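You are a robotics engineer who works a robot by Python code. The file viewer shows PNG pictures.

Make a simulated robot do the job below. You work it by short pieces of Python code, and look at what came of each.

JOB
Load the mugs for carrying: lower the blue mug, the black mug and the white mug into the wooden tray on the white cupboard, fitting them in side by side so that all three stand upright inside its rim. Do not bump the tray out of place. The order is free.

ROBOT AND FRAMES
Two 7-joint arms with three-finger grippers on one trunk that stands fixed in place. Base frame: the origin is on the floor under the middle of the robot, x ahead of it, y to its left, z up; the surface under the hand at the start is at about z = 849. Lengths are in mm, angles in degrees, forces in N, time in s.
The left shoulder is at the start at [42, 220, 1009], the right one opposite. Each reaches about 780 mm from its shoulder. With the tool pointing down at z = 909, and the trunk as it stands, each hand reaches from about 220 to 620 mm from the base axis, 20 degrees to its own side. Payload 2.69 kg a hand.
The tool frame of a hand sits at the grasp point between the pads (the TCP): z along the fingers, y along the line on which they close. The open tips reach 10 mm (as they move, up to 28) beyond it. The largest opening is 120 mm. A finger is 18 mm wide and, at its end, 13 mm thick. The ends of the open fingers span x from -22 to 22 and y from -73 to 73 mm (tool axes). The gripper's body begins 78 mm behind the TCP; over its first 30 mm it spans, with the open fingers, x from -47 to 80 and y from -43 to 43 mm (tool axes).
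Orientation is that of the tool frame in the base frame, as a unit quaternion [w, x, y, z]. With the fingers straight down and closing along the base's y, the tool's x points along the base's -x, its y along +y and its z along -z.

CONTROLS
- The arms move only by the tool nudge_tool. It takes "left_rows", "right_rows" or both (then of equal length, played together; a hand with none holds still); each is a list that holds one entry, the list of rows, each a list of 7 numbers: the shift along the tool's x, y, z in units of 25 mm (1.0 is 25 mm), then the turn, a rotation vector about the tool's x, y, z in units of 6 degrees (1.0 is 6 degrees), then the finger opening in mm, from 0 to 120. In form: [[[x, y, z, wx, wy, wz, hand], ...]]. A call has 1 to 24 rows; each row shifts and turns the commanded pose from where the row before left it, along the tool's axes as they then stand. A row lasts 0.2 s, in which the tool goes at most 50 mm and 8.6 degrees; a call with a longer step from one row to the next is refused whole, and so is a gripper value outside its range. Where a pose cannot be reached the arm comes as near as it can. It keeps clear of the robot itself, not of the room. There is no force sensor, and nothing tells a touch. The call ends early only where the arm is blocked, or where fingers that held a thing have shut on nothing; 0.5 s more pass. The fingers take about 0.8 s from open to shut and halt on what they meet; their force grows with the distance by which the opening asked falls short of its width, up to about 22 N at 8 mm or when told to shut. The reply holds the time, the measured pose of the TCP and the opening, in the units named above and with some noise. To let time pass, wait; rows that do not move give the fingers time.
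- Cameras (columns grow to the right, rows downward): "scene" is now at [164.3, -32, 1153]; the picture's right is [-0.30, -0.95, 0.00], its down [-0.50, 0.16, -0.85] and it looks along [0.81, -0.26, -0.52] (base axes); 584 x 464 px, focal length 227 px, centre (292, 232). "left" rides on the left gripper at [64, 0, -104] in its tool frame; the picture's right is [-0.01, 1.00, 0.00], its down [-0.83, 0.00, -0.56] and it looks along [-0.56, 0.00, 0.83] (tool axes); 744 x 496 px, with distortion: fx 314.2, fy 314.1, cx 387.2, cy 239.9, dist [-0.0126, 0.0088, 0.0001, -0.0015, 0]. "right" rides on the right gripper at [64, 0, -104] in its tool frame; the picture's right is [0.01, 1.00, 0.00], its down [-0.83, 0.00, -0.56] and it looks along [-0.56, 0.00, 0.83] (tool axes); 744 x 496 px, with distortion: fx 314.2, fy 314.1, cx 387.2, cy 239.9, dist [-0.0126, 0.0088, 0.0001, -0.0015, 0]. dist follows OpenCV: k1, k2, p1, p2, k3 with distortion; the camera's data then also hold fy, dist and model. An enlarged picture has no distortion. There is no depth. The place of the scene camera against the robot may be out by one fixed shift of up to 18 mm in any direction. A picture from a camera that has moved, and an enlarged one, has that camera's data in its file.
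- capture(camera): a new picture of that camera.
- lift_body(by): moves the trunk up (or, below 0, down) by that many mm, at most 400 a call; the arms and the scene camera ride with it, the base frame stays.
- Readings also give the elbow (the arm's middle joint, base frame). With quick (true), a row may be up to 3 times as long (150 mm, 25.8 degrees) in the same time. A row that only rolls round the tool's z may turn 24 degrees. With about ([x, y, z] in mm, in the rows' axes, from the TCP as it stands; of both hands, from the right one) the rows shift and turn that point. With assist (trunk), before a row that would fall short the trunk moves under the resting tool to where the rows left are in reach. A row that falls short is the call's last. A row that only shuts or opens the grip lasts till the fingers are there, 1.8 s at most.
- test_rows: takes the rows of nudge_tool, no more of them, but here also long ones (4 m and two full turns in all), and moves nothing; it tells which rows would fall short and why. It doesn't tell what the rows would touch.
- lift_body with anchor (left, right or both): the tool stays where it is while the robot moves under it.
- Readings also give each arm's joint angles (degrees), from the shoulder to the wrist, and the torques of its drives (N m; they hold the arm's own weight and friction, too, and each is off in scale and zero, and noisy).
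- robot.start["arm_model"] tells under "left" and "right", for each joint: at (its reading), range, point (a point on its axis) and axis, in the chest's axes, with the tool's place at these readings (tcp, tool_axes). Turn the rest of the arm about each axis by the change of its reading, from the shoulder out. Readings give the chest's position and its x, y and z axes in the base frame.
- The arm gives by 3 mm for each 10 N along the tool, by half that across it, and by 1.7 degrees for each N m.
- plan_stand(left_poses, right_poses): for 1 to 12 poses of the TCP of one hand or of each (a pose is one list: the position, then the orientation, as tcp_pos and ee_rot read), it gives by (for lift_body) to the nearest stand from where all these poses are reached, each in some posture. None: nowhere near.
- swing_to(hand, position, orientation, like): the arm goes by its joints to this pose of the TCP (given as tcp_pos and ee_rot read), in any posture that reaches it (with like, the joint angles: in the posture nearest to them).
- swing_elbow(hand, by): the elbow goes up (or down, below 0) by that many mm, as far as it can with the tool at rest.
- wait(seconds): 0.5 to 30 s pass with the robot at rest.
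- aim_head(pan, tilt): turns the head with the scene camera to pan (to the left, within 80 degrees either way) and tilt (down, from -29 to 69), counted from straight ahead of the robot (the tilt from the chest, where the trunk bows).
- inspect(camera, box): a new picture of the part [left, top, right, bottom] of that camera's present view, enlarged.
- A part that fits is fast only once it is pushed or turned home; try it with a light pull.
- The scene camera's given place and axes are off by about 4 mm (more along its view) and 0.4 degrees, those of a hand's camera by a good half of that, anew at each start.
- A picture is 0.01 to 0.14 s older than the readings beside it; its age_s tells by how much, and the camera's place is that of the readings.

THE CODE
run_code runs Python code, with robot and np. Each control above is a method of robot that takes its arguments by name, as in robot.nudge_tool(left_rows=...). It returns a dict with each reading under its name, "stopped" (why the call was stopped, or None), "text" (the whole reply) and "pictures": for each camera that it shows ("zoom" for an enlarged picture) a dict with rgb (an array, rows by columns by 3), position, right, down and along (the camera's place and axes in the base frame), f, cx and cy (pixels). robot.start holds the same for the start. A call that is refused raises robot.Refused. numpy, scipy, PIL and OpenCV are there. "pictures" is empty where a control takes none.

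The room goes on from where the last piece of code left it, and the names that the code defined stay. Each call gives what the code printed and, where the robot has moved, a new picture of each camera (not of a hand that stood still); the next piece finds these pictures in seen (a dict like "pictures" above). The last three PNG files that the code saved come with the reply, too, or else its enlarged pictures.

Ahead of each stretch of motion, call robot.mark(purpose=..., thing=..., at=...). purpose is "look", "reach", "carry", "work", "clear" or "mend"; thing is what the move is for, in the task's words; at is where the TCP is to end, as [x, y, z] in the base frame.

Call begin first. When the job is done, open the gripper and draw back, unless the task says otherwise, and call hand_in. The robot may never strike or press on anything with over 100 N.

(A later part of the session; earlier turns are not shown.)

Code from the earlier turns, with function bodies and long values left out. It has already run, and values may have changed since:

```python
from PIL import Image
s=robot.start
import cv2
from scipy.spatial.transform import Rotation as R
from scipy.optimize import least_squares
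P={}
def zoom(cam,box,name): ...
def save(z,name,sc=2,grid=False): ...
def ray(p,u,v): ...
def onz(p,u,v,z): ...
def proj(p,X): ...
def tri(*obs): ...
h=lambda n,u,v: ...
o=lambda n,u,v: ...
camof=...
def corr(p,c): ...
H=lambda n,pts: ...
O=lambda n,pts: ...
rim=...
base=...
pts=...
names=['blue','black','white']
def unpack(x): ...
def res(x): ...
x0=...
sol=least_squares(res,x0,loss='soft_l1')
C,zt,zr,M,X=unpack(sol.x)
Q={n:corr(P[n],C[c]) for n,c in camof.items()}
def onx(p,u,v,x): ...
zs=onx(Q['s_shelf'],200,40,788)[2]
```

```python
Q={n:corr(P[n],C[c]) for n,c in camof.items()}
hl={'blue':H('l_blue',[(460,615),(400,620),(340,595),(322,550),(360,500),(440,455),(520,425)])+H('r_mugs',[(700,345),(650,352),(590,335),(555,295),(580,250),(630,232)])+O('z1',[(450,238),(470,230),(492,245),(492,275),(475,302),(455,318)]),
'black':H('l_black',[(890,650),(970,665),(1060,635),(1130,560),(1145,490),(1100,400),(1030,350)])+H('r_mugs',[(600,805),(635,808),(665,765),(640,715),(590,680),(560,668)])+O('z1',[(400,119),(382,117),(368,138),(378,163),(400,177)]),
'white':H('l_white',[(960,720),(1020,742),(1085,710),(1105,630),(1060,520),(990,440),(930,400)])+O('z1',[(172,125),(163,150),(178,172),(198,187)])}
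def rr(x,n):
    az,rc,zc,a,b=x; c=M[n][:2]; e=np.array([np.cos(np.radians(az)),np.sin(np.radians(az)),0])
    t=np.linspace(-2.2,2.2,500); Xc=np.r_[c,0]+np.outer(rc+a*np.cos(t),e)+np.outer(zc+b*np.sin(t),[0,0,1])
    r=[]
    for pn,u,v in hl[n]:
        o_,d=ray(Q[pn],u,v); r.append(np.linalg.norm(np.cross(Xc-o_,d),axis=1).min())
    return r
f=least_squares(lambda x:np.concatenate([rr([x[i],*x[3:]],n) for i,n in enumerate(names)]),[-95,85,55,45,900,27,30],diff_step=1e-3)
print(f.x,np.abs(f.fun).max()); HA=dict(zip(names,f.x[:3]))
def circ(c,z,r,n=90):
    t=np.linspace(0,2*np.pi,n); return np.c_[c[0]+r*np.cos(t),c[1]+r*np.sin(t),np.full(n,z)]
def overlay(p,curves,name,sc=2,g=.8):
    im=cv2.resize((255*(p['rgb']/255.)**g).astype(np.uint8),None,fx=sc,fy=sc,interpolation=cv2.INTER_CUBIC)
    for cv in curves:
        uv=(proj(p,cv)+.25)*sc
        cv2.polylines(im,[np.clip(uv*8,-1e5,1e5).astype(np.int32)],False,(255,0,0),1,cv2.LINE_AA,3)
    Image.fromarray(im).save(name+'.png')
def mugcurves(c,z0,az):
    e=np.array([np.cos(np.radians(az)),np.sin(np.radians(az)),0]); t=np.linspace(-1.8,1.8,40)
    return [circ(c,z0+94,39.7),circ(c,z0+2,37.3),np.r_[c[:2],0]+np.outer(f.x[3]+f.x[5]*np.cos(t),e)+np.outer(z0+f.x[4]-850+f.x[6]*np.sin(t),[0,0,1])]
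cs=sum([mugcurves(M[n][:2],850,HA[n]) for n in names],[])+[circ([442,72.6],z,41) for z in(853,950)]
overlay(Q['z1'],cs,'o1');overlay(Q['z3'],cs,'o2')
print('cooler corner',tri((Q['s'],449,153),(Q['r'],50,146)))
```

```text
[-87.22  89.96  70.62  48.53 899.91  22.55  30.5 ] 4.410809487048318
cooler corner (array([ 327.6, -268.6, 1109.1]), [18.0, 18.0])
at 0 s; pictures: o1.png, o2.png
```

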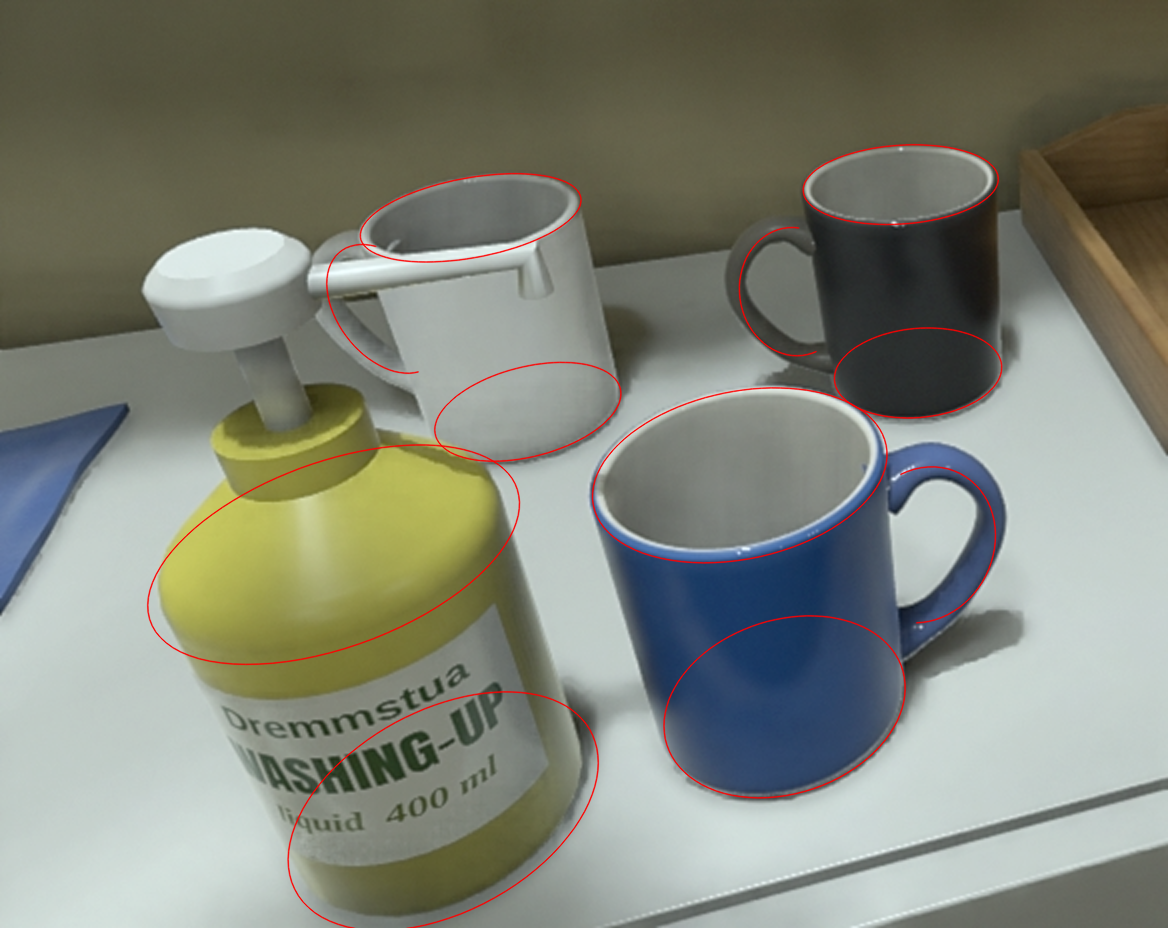

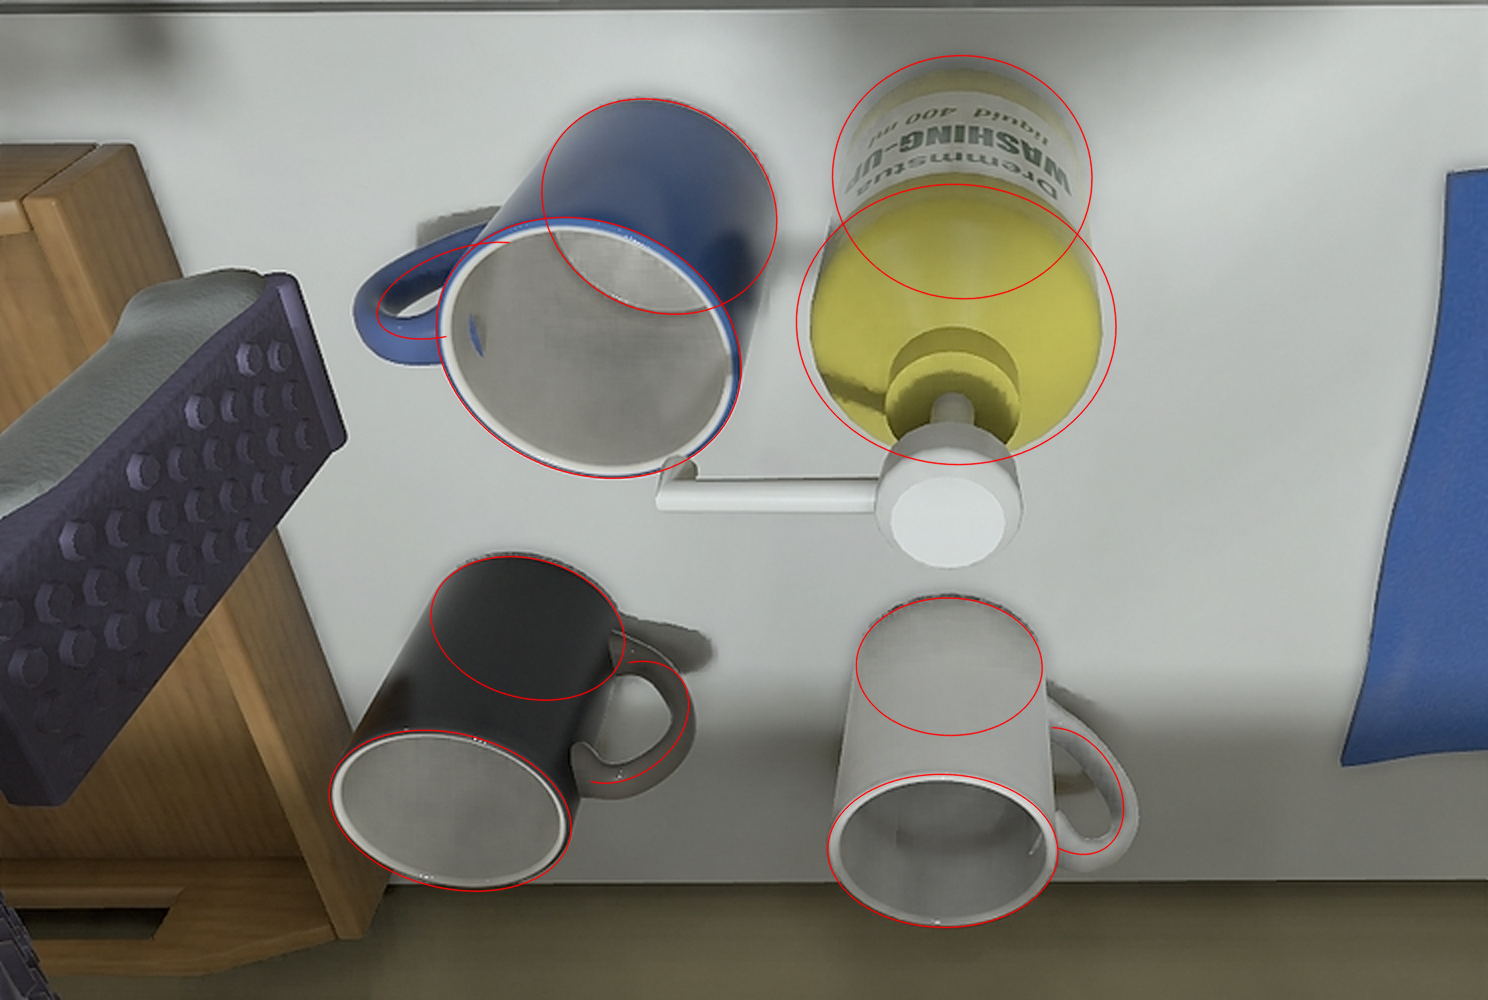

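```python
print('cooler foot',onz(Q['r'],211,91,0),onz(Q['s'],434,386,0))
HA={'blue':-88.,'black':90.,'white':65.}
R0=R.from_matrix(np.diag([-1.,1,-1]))
def rot(psi,t): return R.from_euler('z',psi,degrees=True)*R.from_euler('y',-t,degrees=True)*R0
def q2R(q): return R.from_quat([q[1],q[2],q[3],q[0]])
def R2q(r): q=r.as_quat(); return [float(q[3]),float(q[0]),float(q[1]),float(q[2])]
def back(p,psi,t,d): return np.array(p,float)-d*rot(psi,t).apply([0,0,1])
from scipy.ndimage import gaussian_filter1d
def path(keys,sm=14,v0=14,v1=7,vmax=40,wmax=7.5,acc=11):
    # keys: [x,y,z,psi,tilt,grip]; returns the poses of the rows
    K=np.array(keys,float); w=vmax/wmax
    def ds(D): d=np.diff(D,axis=0); return np.maximum(np.linalg.norm(d[:,:3],axis=1),w*np.hypot(d[:,3],d[:,4]))
    S=np.r_[0,np.cumsum(ds(K))]; u=np.linspace(0,S[-1],int(S[-1])+2)
    D=np.c_[[np.interp(u,S,K[:,i]) for i in range(6)]].T
    n=len(D); E=np.r_[2*D[0]-D[:0:-1],D,2*D[-1]-D[-2::-1]]
    D=gaussian_filter1d(E,min(sm,n/5),axis=0)[n-1:2*n-1]
    S=np.r_[0,np.cumsum(ds(D))]
    v=np.minimum(vmax,np.minimum(np.sqrt((v0*.6)**2+2*acc*S),np.sqrt((v1*.5)**2+2*acc*.6*(S[-1]-S))))
    T=np.r_[0,np.cumsum(np.diff(S)/((v[1:]+v[:-1])/2))]; N=int(np.ceil(T[-1]))
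    tt=np.linspace(0,T[-1],N+1)[1:]
    return np.c_[[np.interp(tt,T,D[:,i]) for i in range(6)]].T
def torows(p,r,poses):
    rows=[]
    for k in poses:
        r2=rot(k[3],k[4])
        rows.append([float(a) for a in np.r_[r.inv().apply(k[:3]-p)/25,np.degrees((r.inv()*r2).as_rotvec())/6,np.clip(k[5],0,120)]])
        p,r=k[:3],r2
    return rows
# clearance model
def boxpts(lo,hi,st=6):
    g=np.stack(np.meshgrid(*[np.linspace(a,b,max(2,int(abs(b-a)/st)+1)) for a,b in zip(lo,hi)]),-1).reshape(-1,3)
    return g[np.any(np.isclose(g,lo)|np.isclose(g,hi),axis=1)]
def grip_pts(g):
    tip=np.interp(g,[0,60,80,100,120],[28,27,24,19,10]); a=g/2
    F=np.r_[boxpts([-22,a,tip-40],[22,a+13,tip]),boxpts([-9,-a-13,tip-40],[9,-a,tip]),boxpts([-24,a,tip-58],[24,a+19,tip-40]),boxpts([-12,-a-19,tip-58],[12,-a,tip-40])]
    B=np.r_[boxpts([-47,-43,-170],[47,43,-78],10),boxpts([47,-30,-140],[88,30,-92],10),boxpts([-45,-45,-265],[45,45,-170],15)]
    return F,B
def sd_box(X,lo,hi):
    d=np.maximum(np.array(lo)-X,X-np.array(hi)); return np.linalg.norm(np.maximum(d,0),axis=1)+np.minimum(d.max(1),0)
def sd_cyl(X,c,r,z0,z1):
    d=np.c_[np.linalg.norm(X[:,:2]-c[:2],axis=1)-r,np.maximum(z0-X[:,2],X[:,2]-z1)]; return np.linalg.norm(np.maximum(d,0),axis=1)+np.minimum(d.max(1),0)
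def sd_handle(X,m):
    Y=R.from_euler('z',-m[3],degrees=True).apply(X-np.array(m[:3])); return sd_box(Y,[38,-8,15],[77,8,87])
def mugpts(m):
    Y=np.r_[np.concatenate([circ([0,0],z,r,40) for z,r in((0,38),(0,25),(0,12),(30,39),(60,40),(94,40))]),boxpts([38,-8,15],[77,8,87])]
    return R.from_euler('z',m[3],degrees=True).apply(Y)+m[:3]
def obst(mugs):
    ob={'trayL':lambda X:sd_box(X,[428,-196,850],[766,-185,894]),'trayR':lambda X:sd_box(X,[428,-434,850],[766,-422,894]),
        'trayN':lambda X:sd_box(X,[427,-434,850],[440,-186,918]),'trayF':lambda X:sd_box(X,[755,-434,850],[767,-186,918]),
        'shelf':lambda X:sd_box(X,[545,-600,1260],[800,600,1300]),'brk':lambda X:np.maximum(sd_box(X,[590,-300,1075],[790,-260,1262]),((785-X[:,0])-(X[:,2]-1070))*.707),
        'wall':lambda X:785-X[:,0],'bottle':lambda X:np.minimum(sd_cyl(X,np.array([442,72.6]),39,850,975),sd_cyl(X,np.array([442,72.6]),17,850,1031)),
        'spout':lambda X:sd_box(X,[436,7,1008],[447,72,1028])}
    for n,m in mugs.items():
        ob[n]=lambda X,m=m:sd_cyl(X,np.array(m[:2]),40,m[2],m[2]+94); ob[n+'_h']=lambda X,m=m:sd_handle(X,m)
    return ob
def check(poses,mugs,held=None,lim=45):
    ob=obst(mugs); out={}
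    tt=np.linspace(0,len(poses)-1,3*len(poses)-2); D=np.c_[[np.interp(tt,np.arange(len(poses)),poses[:,i]) for i in range(6)]].T
    for k in D:
        F,B=grip_pts(80 if held is not None else k[5]); r=rot(k[3],k[4]); parts={'F':r.apply(F)+k[:3],'B':r.apply(B)+k[:3]}
        if held is not None: parts['M']=mugpts(np.r_[k[0],k[1],k[2]-held[0],k[3]+held[1]])
        for pn,Xp in parts.items():
            for on,fn in ob.items(): out[pn+'-'+on]=min(out.get(pn+'-'+on,1e9),fn(Xp).min())
    return {k:round(float(v)) for k,v in sorted(out.items(),key=lambda a:a[1]) if v<lim}
mugs={n:np.r_[M[n][:2],850,HA[n]] for n in names}
last=s
def cur(): return np.array(last['right_tcp_pos']),q2R(last['right_ee_rot'])
G={'black':[629.6,-100.8,921,60,40],'white':[650.8,64.2,921,40,43],'blue':[451.6,-24.6,921,68,35]}
T={'black':[690,-310,928,25,45],'white':[592,-310,928,30,43],'blue':[494,-310,928,35,35]}
for n in ('black','white','blue'):
    for k in (G[n],T[n]):
        print(n,k,robot.plan_stand(right_poses=[list(map(float,k[:3]))+R2q(rot(*k[3:5]))])['text'])
```

```text
cooler foot [ 470.06 -802.81    0.  ] [ 466.6  -809.49    0.  ]
black [629.6, -100.8, 921, 60, 40] by: 0.0
black [690, -310, 928, 25, 45] by: None
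white [650.8, 64.2, 921, 40, 43] by: 0.0
white [592, -310, 928, 30, 43] by: 0.0
blue [451.6, -24.6, 921, 68, 35] by: 0.0
blue [494, -310, 928, 35, 35] by: 0.0
at 0 s; pictures: scene
```

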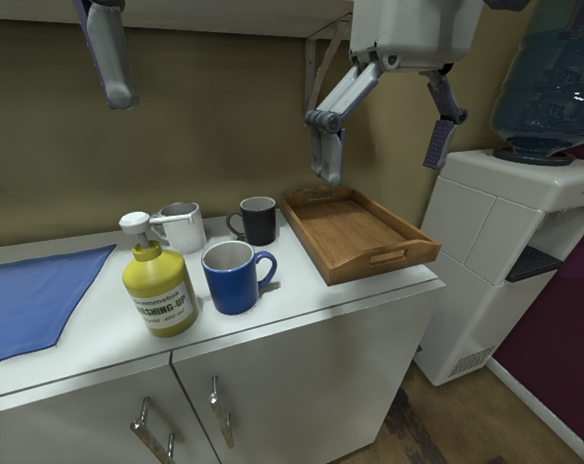

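```python
sh=np.array([42,-220,1009.])
def wd(k): return round(float(np.linalg.norm(back(k[:3],k[3],k[4],220)-sh)))
am=s['arm_model']['right']; pt=np.array(am['point']); print(np.linalg.norm(pt[3]-pt[1]),np.linalg.norm(pt[5]-pt[3]))
for k in list(G.values())+list(T.values()): print(k,wd(k))
for k in ([680,-310,928,15,45],[680,-310,990,15,45],[685,-310,990,15,50],[675,-310,928,20,45],[670,-310,990,20,45],[650.8,64.2,990,40,45],[629.6,-100.8,990,60,45]):
    print(k,wd(k),robot.plan_stand(right_poses=[list(map(float,k[:3]))+R2q(rot(*k[3:5]))])['text'])
```

```text
292.64705704995566 270.2486632714397
[629.6, -100.8, 921, 60, 40] 523
[650.8, 64.2, 921, 40, 43] 533
[451.6, -24.6, 921, 68, 35] 382
[690, -310, 928, 25, 45] 536
[592, -310, 928, 30, 43] 458
[494, -310, 928, 35, 35] 397
[680, -310, 928, 15, 45] 510 by: 0.0
[680, -310, 990, 15, 45] 523 by: 0.0
[685, -310, 990, 15, 50] 513 by: 0.0
[675, -310, 928, 20, 45] 513 by: 0.0
[670, -310, 990, 20, 45] 521 by: 0.0
[650.8, 64.2, 990, 40, 45] 541 by: None
[629.6, -100.8, 990, 60, 45] 528 by: 0.0
at 0 s; pictures: scene
```

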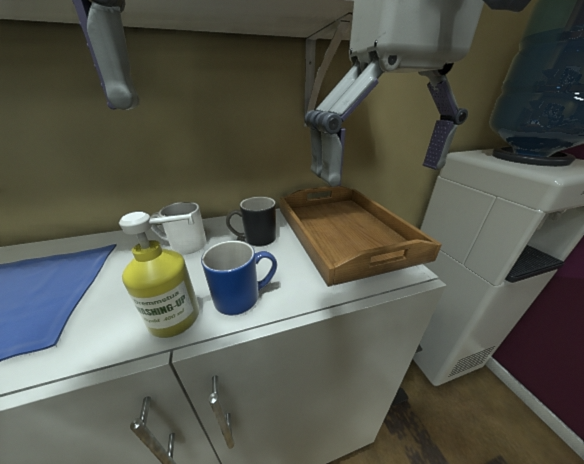

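```python
G={'black':[629.6,-100.8,920,58,45],'white':[650.8,64.2,920,38,46],'blue':[451.6,-24.6,921,65,35]}
T={'black':[682,-310,927,15,45],'white':[588,-310,927,24,46],'blue':[494,-310,928,38,35]}
def bk(k,d,g,dz=0): return [*(back(k[:3],k[3],k[4],d)+[0,0,dz]),k[3],k[4],g]
def up(k,dz,g,dx=0,dy=0): return [k[0]+dx,k[1]+dy,k[2]+dz,k[3],k[4],g]
start=[354.7,-197.5,1090.5,0,0,120]
def test(poses,p=None,r=None):
    if p is None: p,r=cur()
    return robot.test_rows(right_rows=[torows(p,r,poses)])['text']
mm=dict(mugs); allp=[]
def seg(name,keys,held=None,**kw):
    ps=path(keys,**kw); allp.append(ps)
    m2={k:v for k,v in mm.items() if k!=held}
    print(name,len(ps),max(wd(k) for k in ps),check(ps,m2,None if held is None else (G[held][2]-850,HA[held]-G[held][3]),30))
    return ps
def placed(n): mm[n]=np.r_[T[n][:2],857,T[n][3]+HA[n]-G[n][3]]
seg('pre black',[start,bk(G['black'],85,110)])
seg('in',[bk(G['black'],85,110),bk(G['black'],0,104)])
seg('carry',[up(G['black'],0,0),up(G['black'],72,0),up(T['black'],65,0),up(T['black'],0,0)],'black'); placed('black')
seg('to white',[bk(T['black'],0,102),bk(T['black'],85,102),[590,-130,1015,28,45,106],bk(G['white'],85,110)])
seg('in',[bk(G['white'],85,110),bk(G['white'],0,104)])
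seg('carry',[up(G['white'],0,0),up(G['white'],30,0,-4,-4),[615,-90,992,33,46,0],up(T['white'],65,0),up(T['white'],0,0)],'white'); placed('white')
seg('to blue',[bk(T['white'],0,102),bk(T['white'],85,102),[460,-170,1015,50,38,102],bk(G['blue'],80,102)])
seg('in',[bk(G['blue'],80,102),bk(G['blue'],0,100)])
seg('carry',[up(G['blue'],0,0),up(G['blue'],15,0),[458,-65,985,63,35,0],[480,-130,1000,58,35,0],up(T['blue'],72,0),up(T['blue'],0,0)],'blue'); placed('blue')
seg('out',[bk(T['blue'],0,96),bk(T['blue'],150,96)])
A=np.concatenate(allp); print(len(A))
print(test(np.concatenate(allp[:3])[1::2][:24]))
print(test(np.concatenate(allp[:6])[2::4][:24]))
print(test(A[np.linspace(4,len(A)-1,24).astype(int)]))
```

```text
pre black 14 494 {}
in 6 510 {'F-black': 12, 'F-black_h': 21, 'B-trayL': 29}
carry 13 523 {'M-trayF': 15, 'M-trayL': 28}
to white 15 505 {'F-black': 11, 'F-black_h': 25}
in 6 523 {'F-white': 12, 'B-blue': 18, 'F-white_h': 26}
carry 16 522 {'M-black': 14, 'B-trayN': 21, 'F-black': 22, 'B-blue': 25, 'M-trayL': 28}
to blue 13 431 {'F-white': 11, 'B-trayN': 22, 'F-white_h': 29}
in 6 377 {'F-blue': 10, 'F-bottle': 16, 'F-blue_h': 24, 'B-blue_h': 24, 'B-spout': 29}
carry 14 422 {'F-trayN': 6, 'M-trayN': 13, 'F-white': 13, 'M-white': 14, 'F-bottle': 16, 'M-bottle': 22, 'M-spout': 27}
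out 8 423 {'F-trayN': 2, 'F-blue': 8, 'F-blue_h': 22, 'F-white': 22}
111
every row is in reach
every row is in reach
every row is in reach
at 0 s; pictures: scene
```

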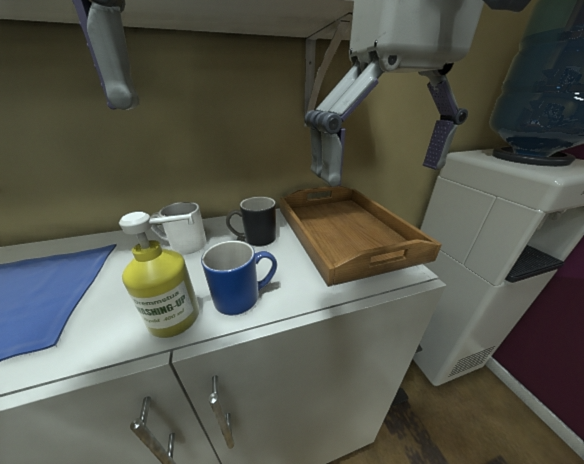

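```python
print(onx(Q['z2'],380,266,429),onx(Q['z2'],465,252,429),onx(Q['r_tray'],350,90,429),onx(Q['r_tray'],350,108,439))
G={'black':[629.6,-100.8,920,57,45],'white':[650.8,64.2,921,38,45],'blue':[451.6,-24.6,924,65,31]}
T={'black':[684,-290,927,17,45],'white':[592,-306,928,30,45],'blue':[500,-322,931,36,31]}
mm=dict(mugs); allp=[]
seg('pre black',[start,bk(G['black'],85,110)])
seg('in',[bk(G['black'],85,110),bk(G['black'],0,104)])
seg('carry',[up(G['black'],0,0),up(G['black'],72,0),up(T['black'],65,0),up(T['black'],0,0)],'black'); placed('black')
seg('to white',[bk(T['black'],0,102),bk(T['black'],85,102),[590,-130,1015,28,45,106],bk(G['white'],85,110)])
seg('in',[bk(G['white'],85,110),bk(G['white'],0,104)])
seg('carry',[up(G['white'],0,0),up(G['white'],30,0,-4,-4),[615,-90,992,33,45,0],up(T['white'],65,0),up(T['white'],0,0)],'white'); placed('white')
seg('to blue',[bk(T['white'],0,102),bk(T['white'],85,102),[460,-170,1015,50,38,102],bk(G['blue'],80,102)])
seg('in',[bk(G['blue'],80,102),bk(G['blue'],0,100)])
seg('carry',[up(G['blue'],0,0),up(G['blue'],15,0),[458,-65,985,63,31,0],[480,-130,1000,58,31,0],up(T['blue'],72,0),up(T['blue'],0,0)],'blue'); placed('blue')
seg('out',[bk(T['blue'],0,98),up(T['blue'],50,98,-8,-6),bk(T['blue'],120,98,30)])
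A=np.concatenate(allp)
print(test(allp[0]));print(test(A[np.linspace(4,len(A)-1,24).astype(int)]))
print(allp[0])
```

```text
[ 429.   -300.58  917.18] [ 429.   -362.81  914.31] [ 429.   -303.97  909.68] [ 439.   -305.84  909.68]
pre black 14 491 {}
in 6 507 {'F-black': 12, 'F-black_h': 21, 'B-trayL': 29}
carry 12 523 {'M-trayF': 15, 'M-trayL': 28}
to white 15 506 {'F-black': 11, 'F-black_h': 24}
in 6 526 {'F-white': 12, 'B-blue': 21, 'F-white_h': 26}
carry 16 525 {'M-black': 11, 'F-black': 21, 'M-trayL': 27, 'B-blue': 27, 'B-trayN': 29}
to blue 14 449 {'F-white': 11, 'F-white_h': 29, 'B-trayN': 29}
in 6 388 {'F-blue': 10, 'F-bottle': 16, 'B-spout': 22, 'F-blue_h': 26}
carry 14 438 {'M-trayN': 12, 'F-trayN': 13, 'M-white': 13, 'F-bottle': 16, 'M-bottle': 22, 'F-white': 24, 'B-spout': 25, 'M-trayR': 28, 'M-spout': 28}
out 8 449 {'F-blue': 9, 'F-trayN': 12, 'F-blue_h': 27, 'F-white': 29}
every row is in reach
every row is in reach
[[ 362.83 -195.95 1086.79    1.91    1.51  119.66]
 [ 377.2  -193.2  1080.24    5.3     4.18  119.07]
 [ 397.82 -189.26 1070.84   10.15    8.01  118.22]
 [ 421.65 -184.7  1059.98   15.76   12.44  117.24]
 [ 445.48 -180.15 1049.12   21.37   16.87  116.25]
 [ 469.31 -175.59 1038.25   26.98   21.3   115.27]
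 [ 493.14 -171.03 1027.39   32.59   25.73  114.28]
 [ 516.98 -166.48 1016.52   38.2    30.15  113.3 ]
 [ 539.6  -162.15 1006.21   43.52   34.36  112.36]
 [ 558.55 -158.53  997.57   47.98   37.88  111.58]
 [ 573.75 -155.63  990.64   51.56   40.7   110.95]
 [ 585.2  -153.44  985.42   54.25   42.83  110.48]
 [ 592.9  -151.97  981.91   56.07   44.26  110.16]
 [ 596.86 -151.21  980.1    57.     45.    110.  ]]
at 0 s; pictures: scene
```

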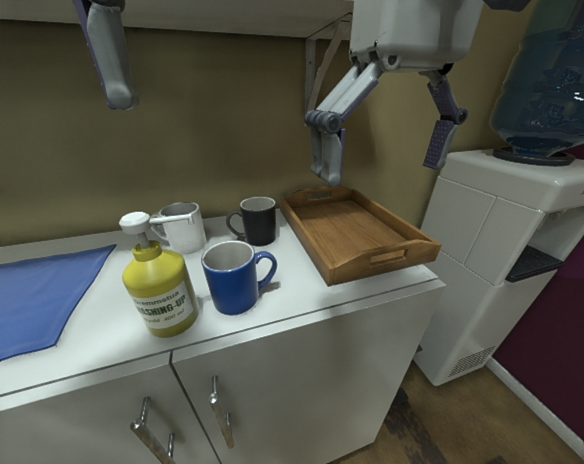

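```python
def go(poses):
    global last,cmd
    p,r=cur(); rows=torows(p,r,poses)
    last=robot.nudge_tool(right_rows=[rows]); cmd=list(poses[-1])
    p,r=cur()
    print('stopped',last['stopped'],'t',last['time'],'pos',p,'err',p-poses[-1][:3],'rot err',np.degrees((r*rot(*poses[-1][3:5]).inv()).as_rotvec()),'gap',last['right_finger_gap'])
    print(' joints',last['right_joint angles'],'tq',last['right_joint torques'],'elbow',last['right_elbow'],'chest',last['chest position'])
robot.mark(purpose='reach',thing='black mug',at=G['black'][:3])
go(allp[0])
```

```text
stopped None t 3.4 pos [ 598.2 -150.5  981.8] err [1.34 0.71 1.7 ] rot err [ 0.09 -0.08  0.06] gap 112.1
 joints [127.6, 40.7, 89.2, 69.9, -60.7, -62.7, -30.0] tq [19.09, -0.38, 5.4, -0.34, 0.69, 0.69, 0.05] elbow [272.7, -388.4, 1071.6] chest [23.1, 0.3, 1017.2]
at 3 s; pictures: scene, right
```

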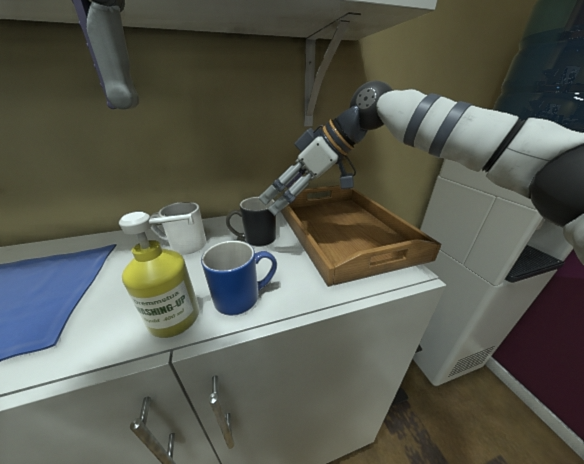

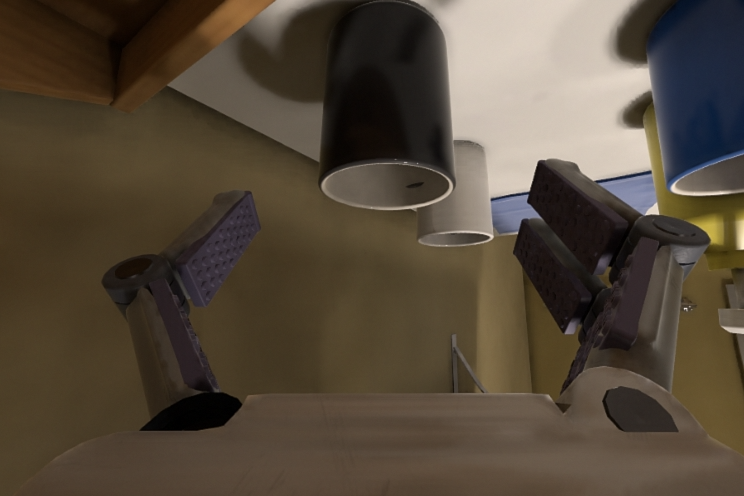

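```python
# right-camera correction expressed in camera axes
B0=np.array([P['r'][k] for k in('right','down','along')])
cr=np.r_[B0@C['r'][:3],B0@C['r'][3:]]
def rc(p):
    B=np.array([p[k] for k in('right','down','along')]); return corr(p,np.r_[B.T@cr[:3],B.T@cr[3:]])
z=zoom('right',[300,0,744,270],'r2')
def allcurves(ms): return sum([mugcurves(m[:2],m[2],m[3]) for m in ms.values()],[])
overlay(rc(z),allcurves(mugs),'o1')
z=zoom('scene',[220,70,420,260],'s2'); save(z,'s2')
p,r=cur(); print(r.inv().apply(rc(P['r2'])['position']-p))
```

```text
[  63.09    0.2  -103.96]
at 3 s; pictures: o1.png, s2.png
```

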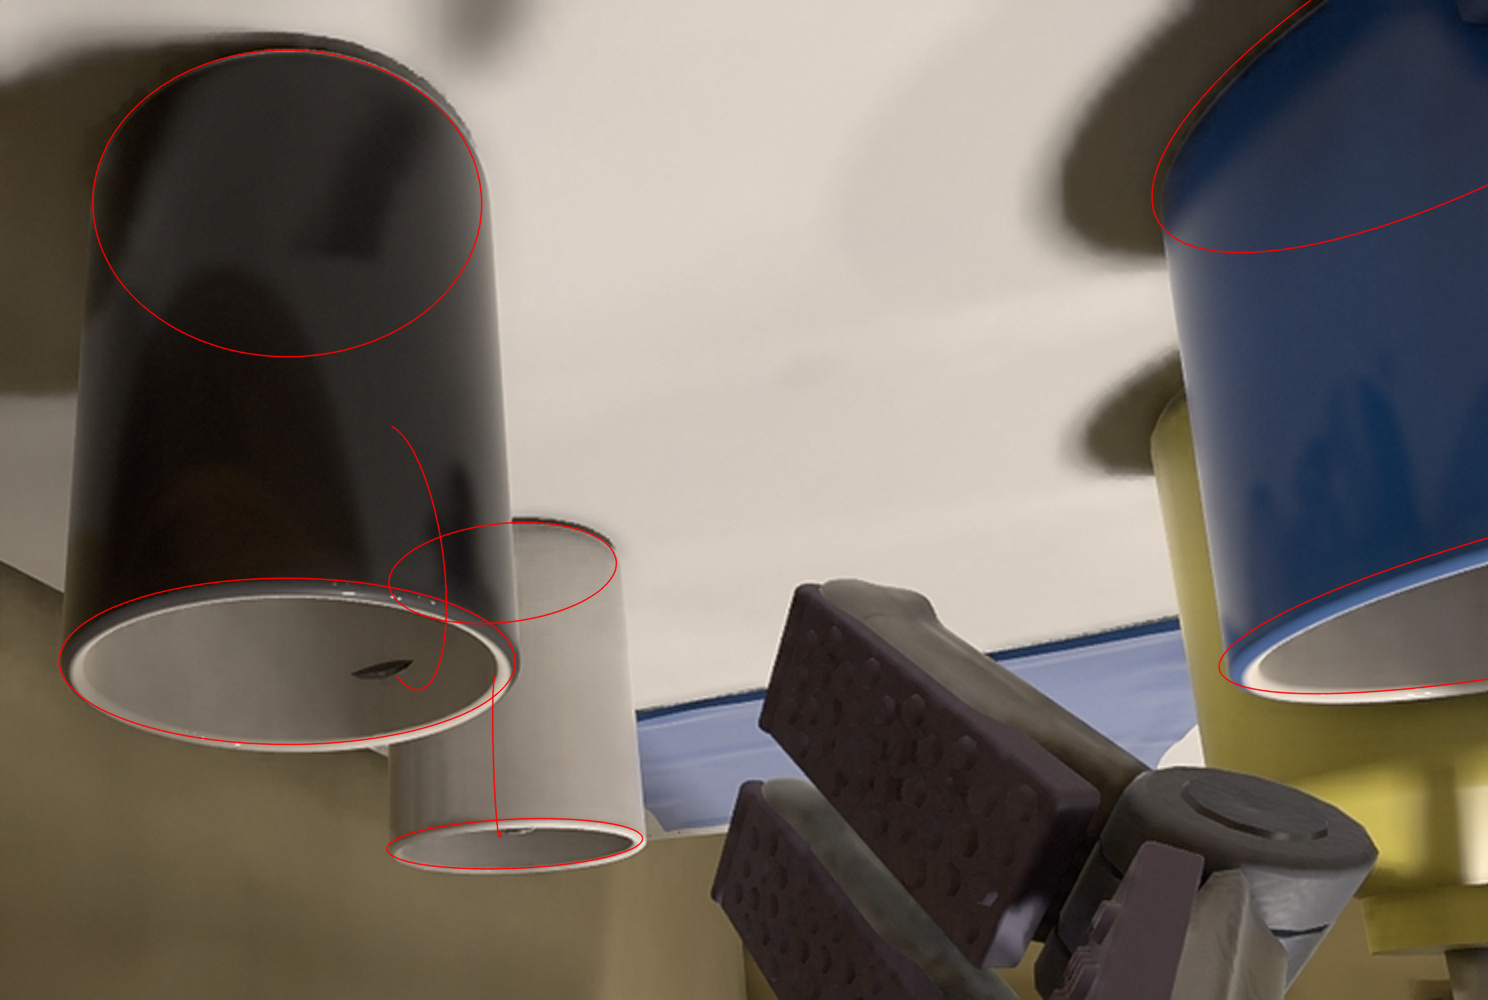

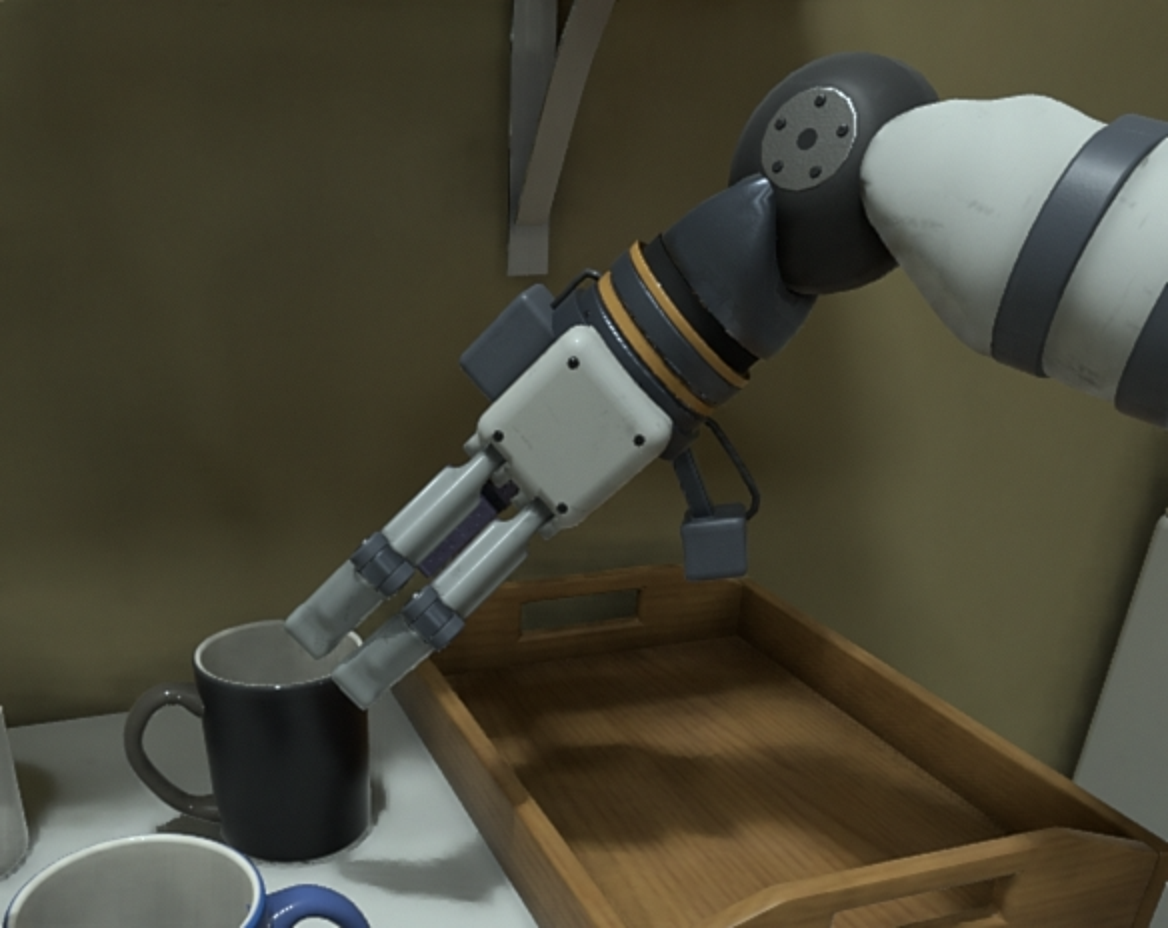

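```python
def here(g): p,r=cur(); return [*p,cmd[3],cmd[4],g]
G['black'][:2]=[629.2,-100.5]
ps=path([here(110),bk(G['black'],0,102)])
ps=np.r_[ps,[up(G['black'],0,0)]]
go(ps)
z=zoom('scene',[215,150,345,260],'s3'); save(z,'s3')
```

```text
stopped None t 6.2 pos [ 627.6 -101.6  920.5] err [-1.6 -1.1  0.5] rot err [ 0.06 -0.17 -0.14] gap 77.9
 joints [121.5, 32.0, 86.1, 63.9, -61.6, -54.4, -31.3] tq [18.73, -0.57, 4.57, -0.52, 0.65, 0.26, 0.05] elbow [302.1, -349.0, 1050.5] chest [22.9, 0.4, 1017.2]
at 6 s; pictures: scene, right, s3.png
```

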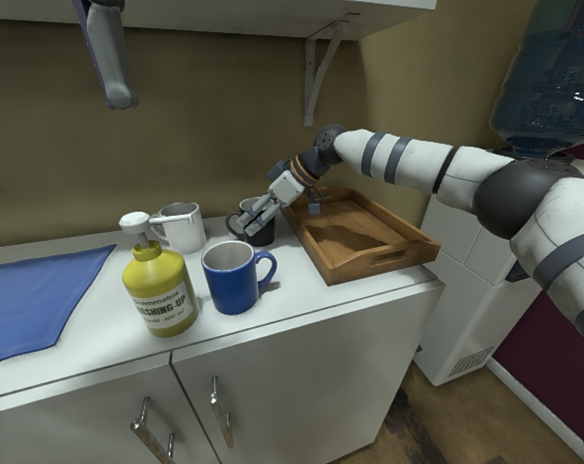

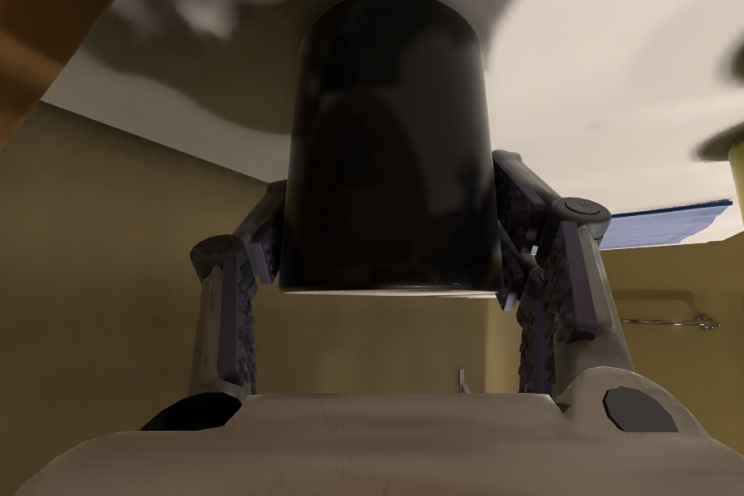

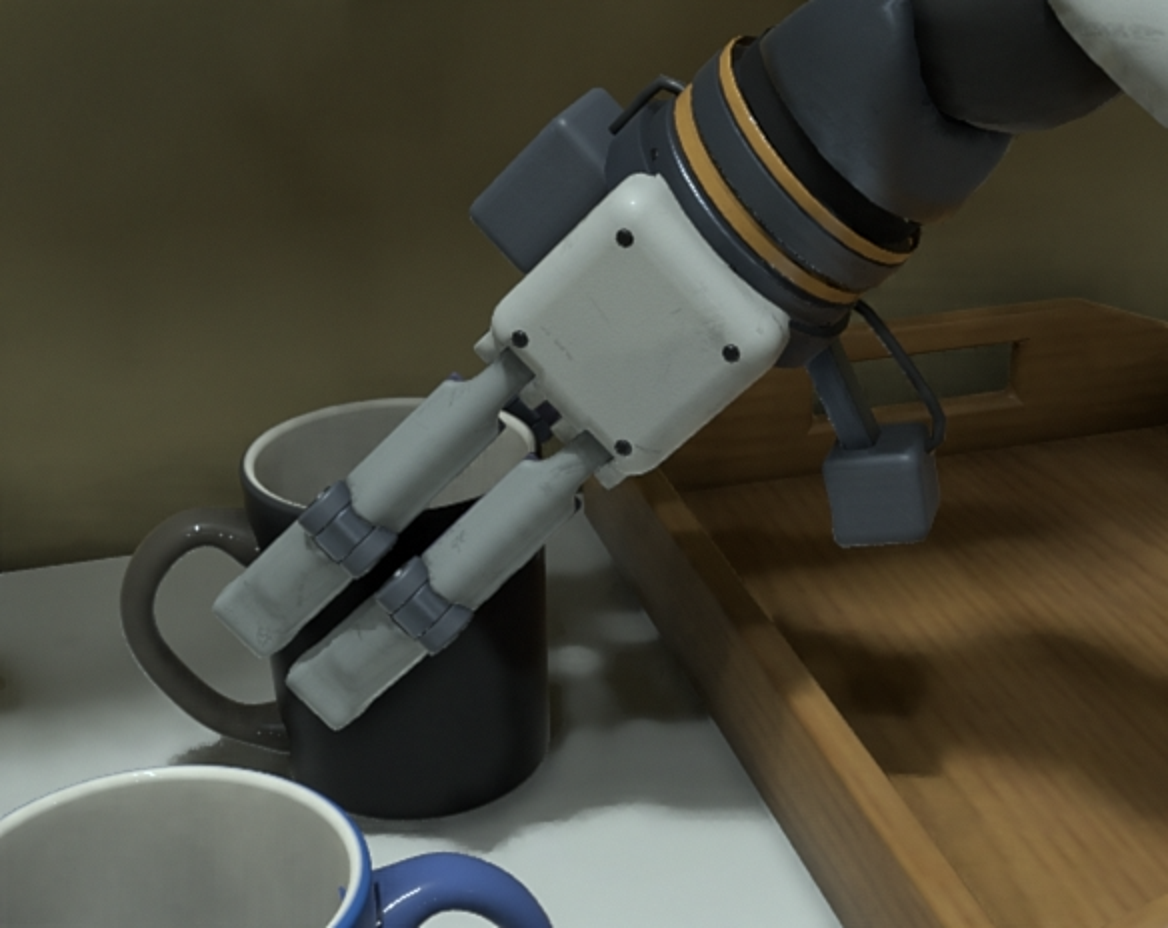

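```python
ref=seen['right']; gp=cur()[0]
ps=path([here(0),up(G['black'],74,0),up(T['black'],67,0),up(T['black'],14,0)],v0=10,vmax=34,wmax=7)
print(len(ps),check(ps,{k:v for k,v in mugs.items() if k!='black'},(70,33),35),test(ps))
robot.mark(purpose='carry',thing='black mug',at=T['black'][:3])
go(ps)
z=zoom('scene',[265,140,415,260],'s4'); 
p,r=cur()
overlay(corr(z,C['s']),mugcurves(p[:2]+[1.5,.5],p[2]-70,50),'o1')
now=robot.capture(camera='right')['pictures']['right']
Image.fromarray((255*(np.concatenate([ref['rgb'],now['rgb']],1)/255.)**.6).astype(np.uint8)).save('cmp.png')
```

```text
13 {'M-trayF': 15, 'M-trayL': 30} every row is in reach
stopped None t 9.3 pos [ 683.3 -289.2  940.8] err [-0.7  0.8 -0.2] rot err [-0.21  0.25  0.24] gap 77.9
 joints [129.5, 40.4, 74.3, 59.2, -76.9, -48.7, 0.3] tq [22.48, -2.06, 5.97, -1.39, 0.09, 1.08, 0.05] elbow [272.8, -387.9, 1075.8] chest [23.2, 0.2, 1017.4]
at 9 s; pictures: scene, right, o1.png, cmp.png
```

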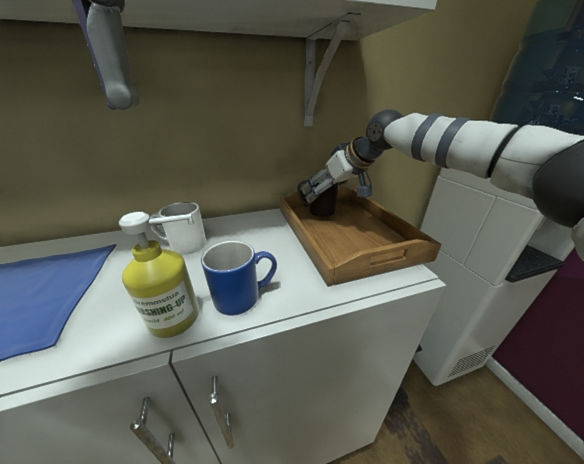

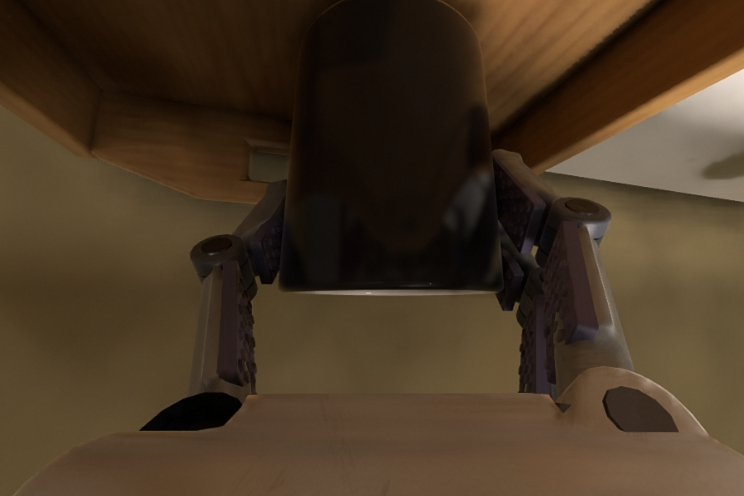

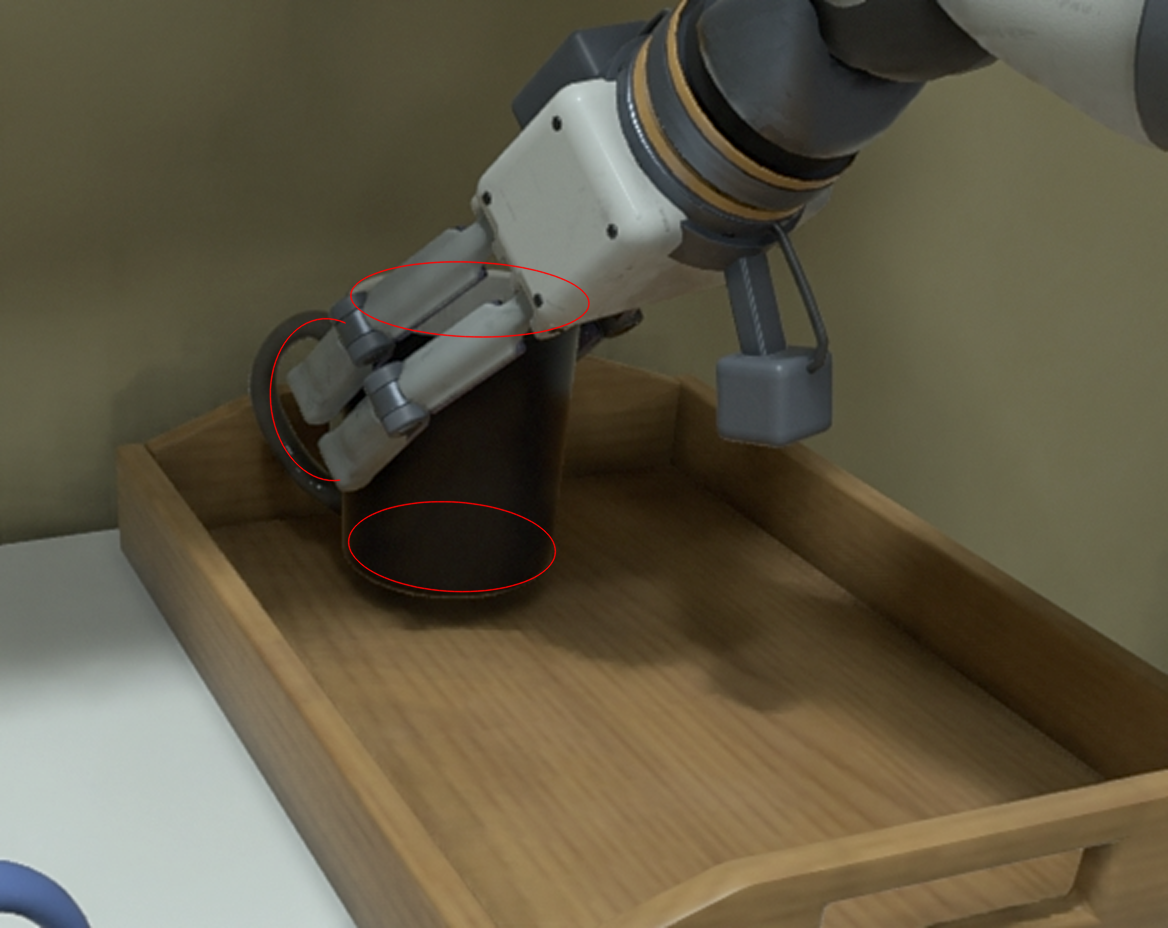

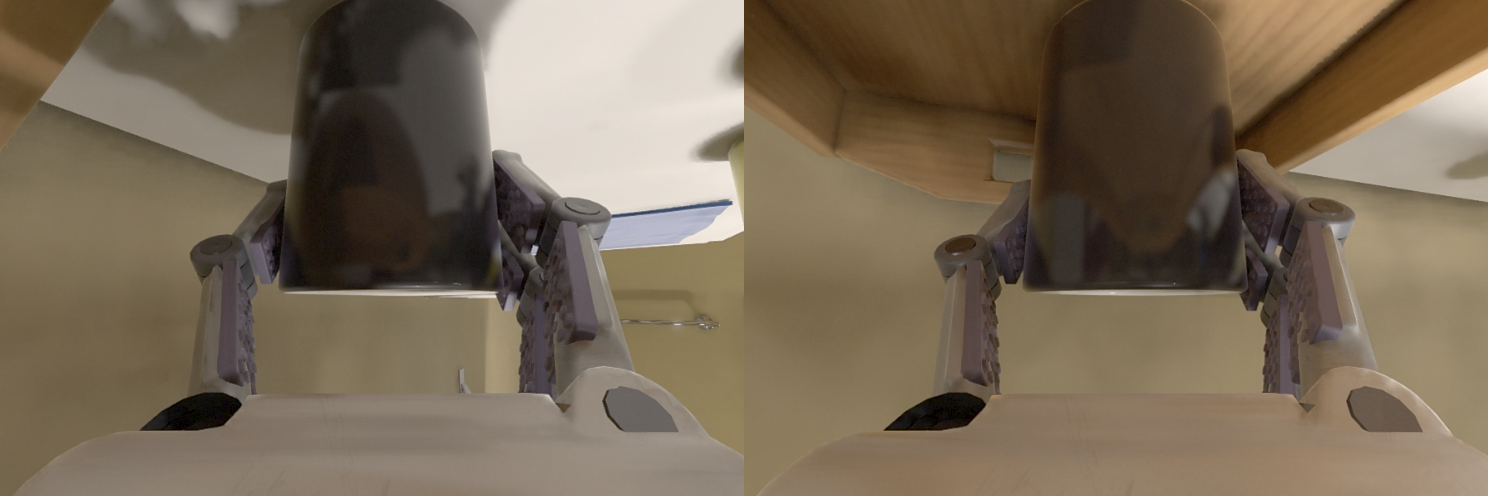

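```python
print(tri((rc(now),102,90),(Q['r_tray'],298.3,411.3),(Q['z2'],267,124)))
go(np.array([up(T['black'],d,0) for d in(8,3.5,1,-.3)]))
zoom('scene',[285,175,365,235],'s5');
```

```text
(array([ 756.3, -423.6,  858.2]), [2.0, 0.8, 1.1])
stopped None t 10.3 pos [ 686.1 -290.7  929.8] err [ 2.1 -0.7  3.1] rot err [ 0.04 -0.08  0.07] gap 77.9
 joints [128.4, 41.0, 73.8, 59.9, -77.0, -46.7, 0.4] tq [17.65, -1.04, 3.52, -0.67, 0.36, 0.37, 0.11] elbow [270.9, -390.1, 1067.4] chest [22.5, 0.5, 1017.6]
at 10 s; pictures: scene, right, 048_zoom.png
```

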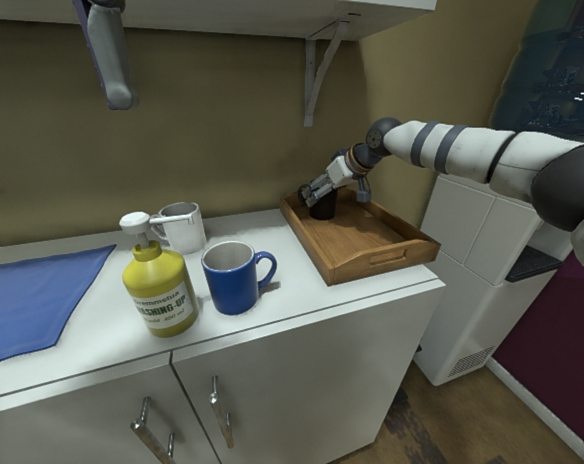

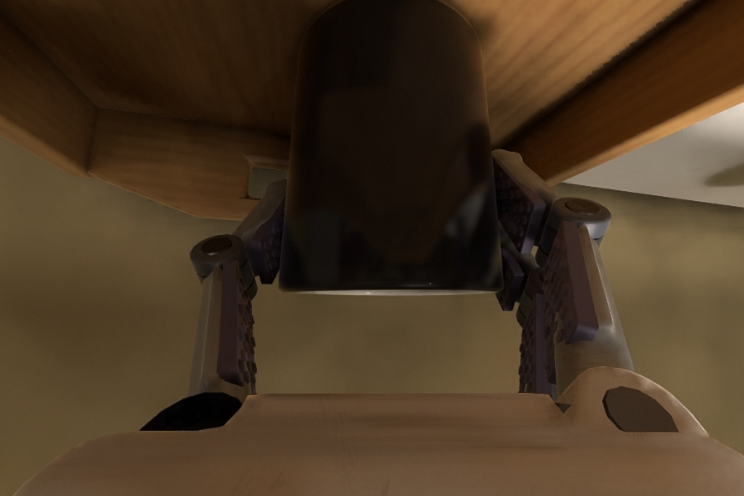

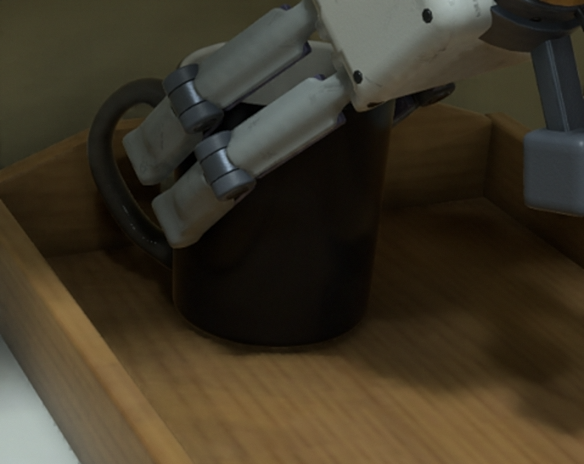

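```python
mugs['black']=np.array([685.5,-289.5,858,50.])
k1=bk(T['black'],88,104,4)
robot.mark(purpose='clear',thing='black mug',at=[float(a) for a in k1[:3]])
ps=path([here(104),k1],v0=14,v1=20)
def release_go(ps,g):
    global last,cmd
    p,r=cur(); rows=[[0,0,0,0,0,0,g]]+torows(p,r,ps)
    last=robot.nudge_tool(right_rows=[rows]); cmd=list(ps[-1]); print(last['stopped'],cur()[0],cur()[0]-ps[-1][:3],last['right_finger_gap'])
release_go(ps,104)
P['r_black']=robot.capture(camera='right')['pictures']['right']
overlay(rc(P['r_black']),allcurves({'b':mugs['black']}),'o1')
ps=path([here(104),[595,-130,1012,28,45,106],bk(G['white'],85,108)],v0=20)
ck=check(ps,mugs,None,40); tt=test(ps); print(len(ps),ck,tt)
if last['stopped'] is None and 'every row' in tt and min(ck.values())>10:
    robot.mark(purpose='reach',thing='white mug',at=G['white'][:3])
    go(ps)
    z=zoom('right',[220,0,560,260],'r3'); overlay(rc(z),allcurves({'w':mugs['white']}),'o2')
```

```text
None [ 622.9 -307.3  989.7] [-1.59  0.89 -3.53] 104.5
12 {'F-black': 27, 'B-blue': 40} every row is in reach
stopped None t 15.4 pos [606.3  27.2 980.3] err [ 2.86  0.   -0.8 ] rot err [-0.02  0.11 -0.21] gap 107.2
 joints [135.4, 16.1, 77.7, 73.2, -82.8, -48.9, 23.0] tq [19.62, 1.8, 5.27, -1.86, -0.34, 0.77, 0.06] elbow [308.6, -274.5, 1119.2] chest [23.0, 0.3, 1017.3]
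at 15 s; pictures: scene, right, o1.png, o2.png
```

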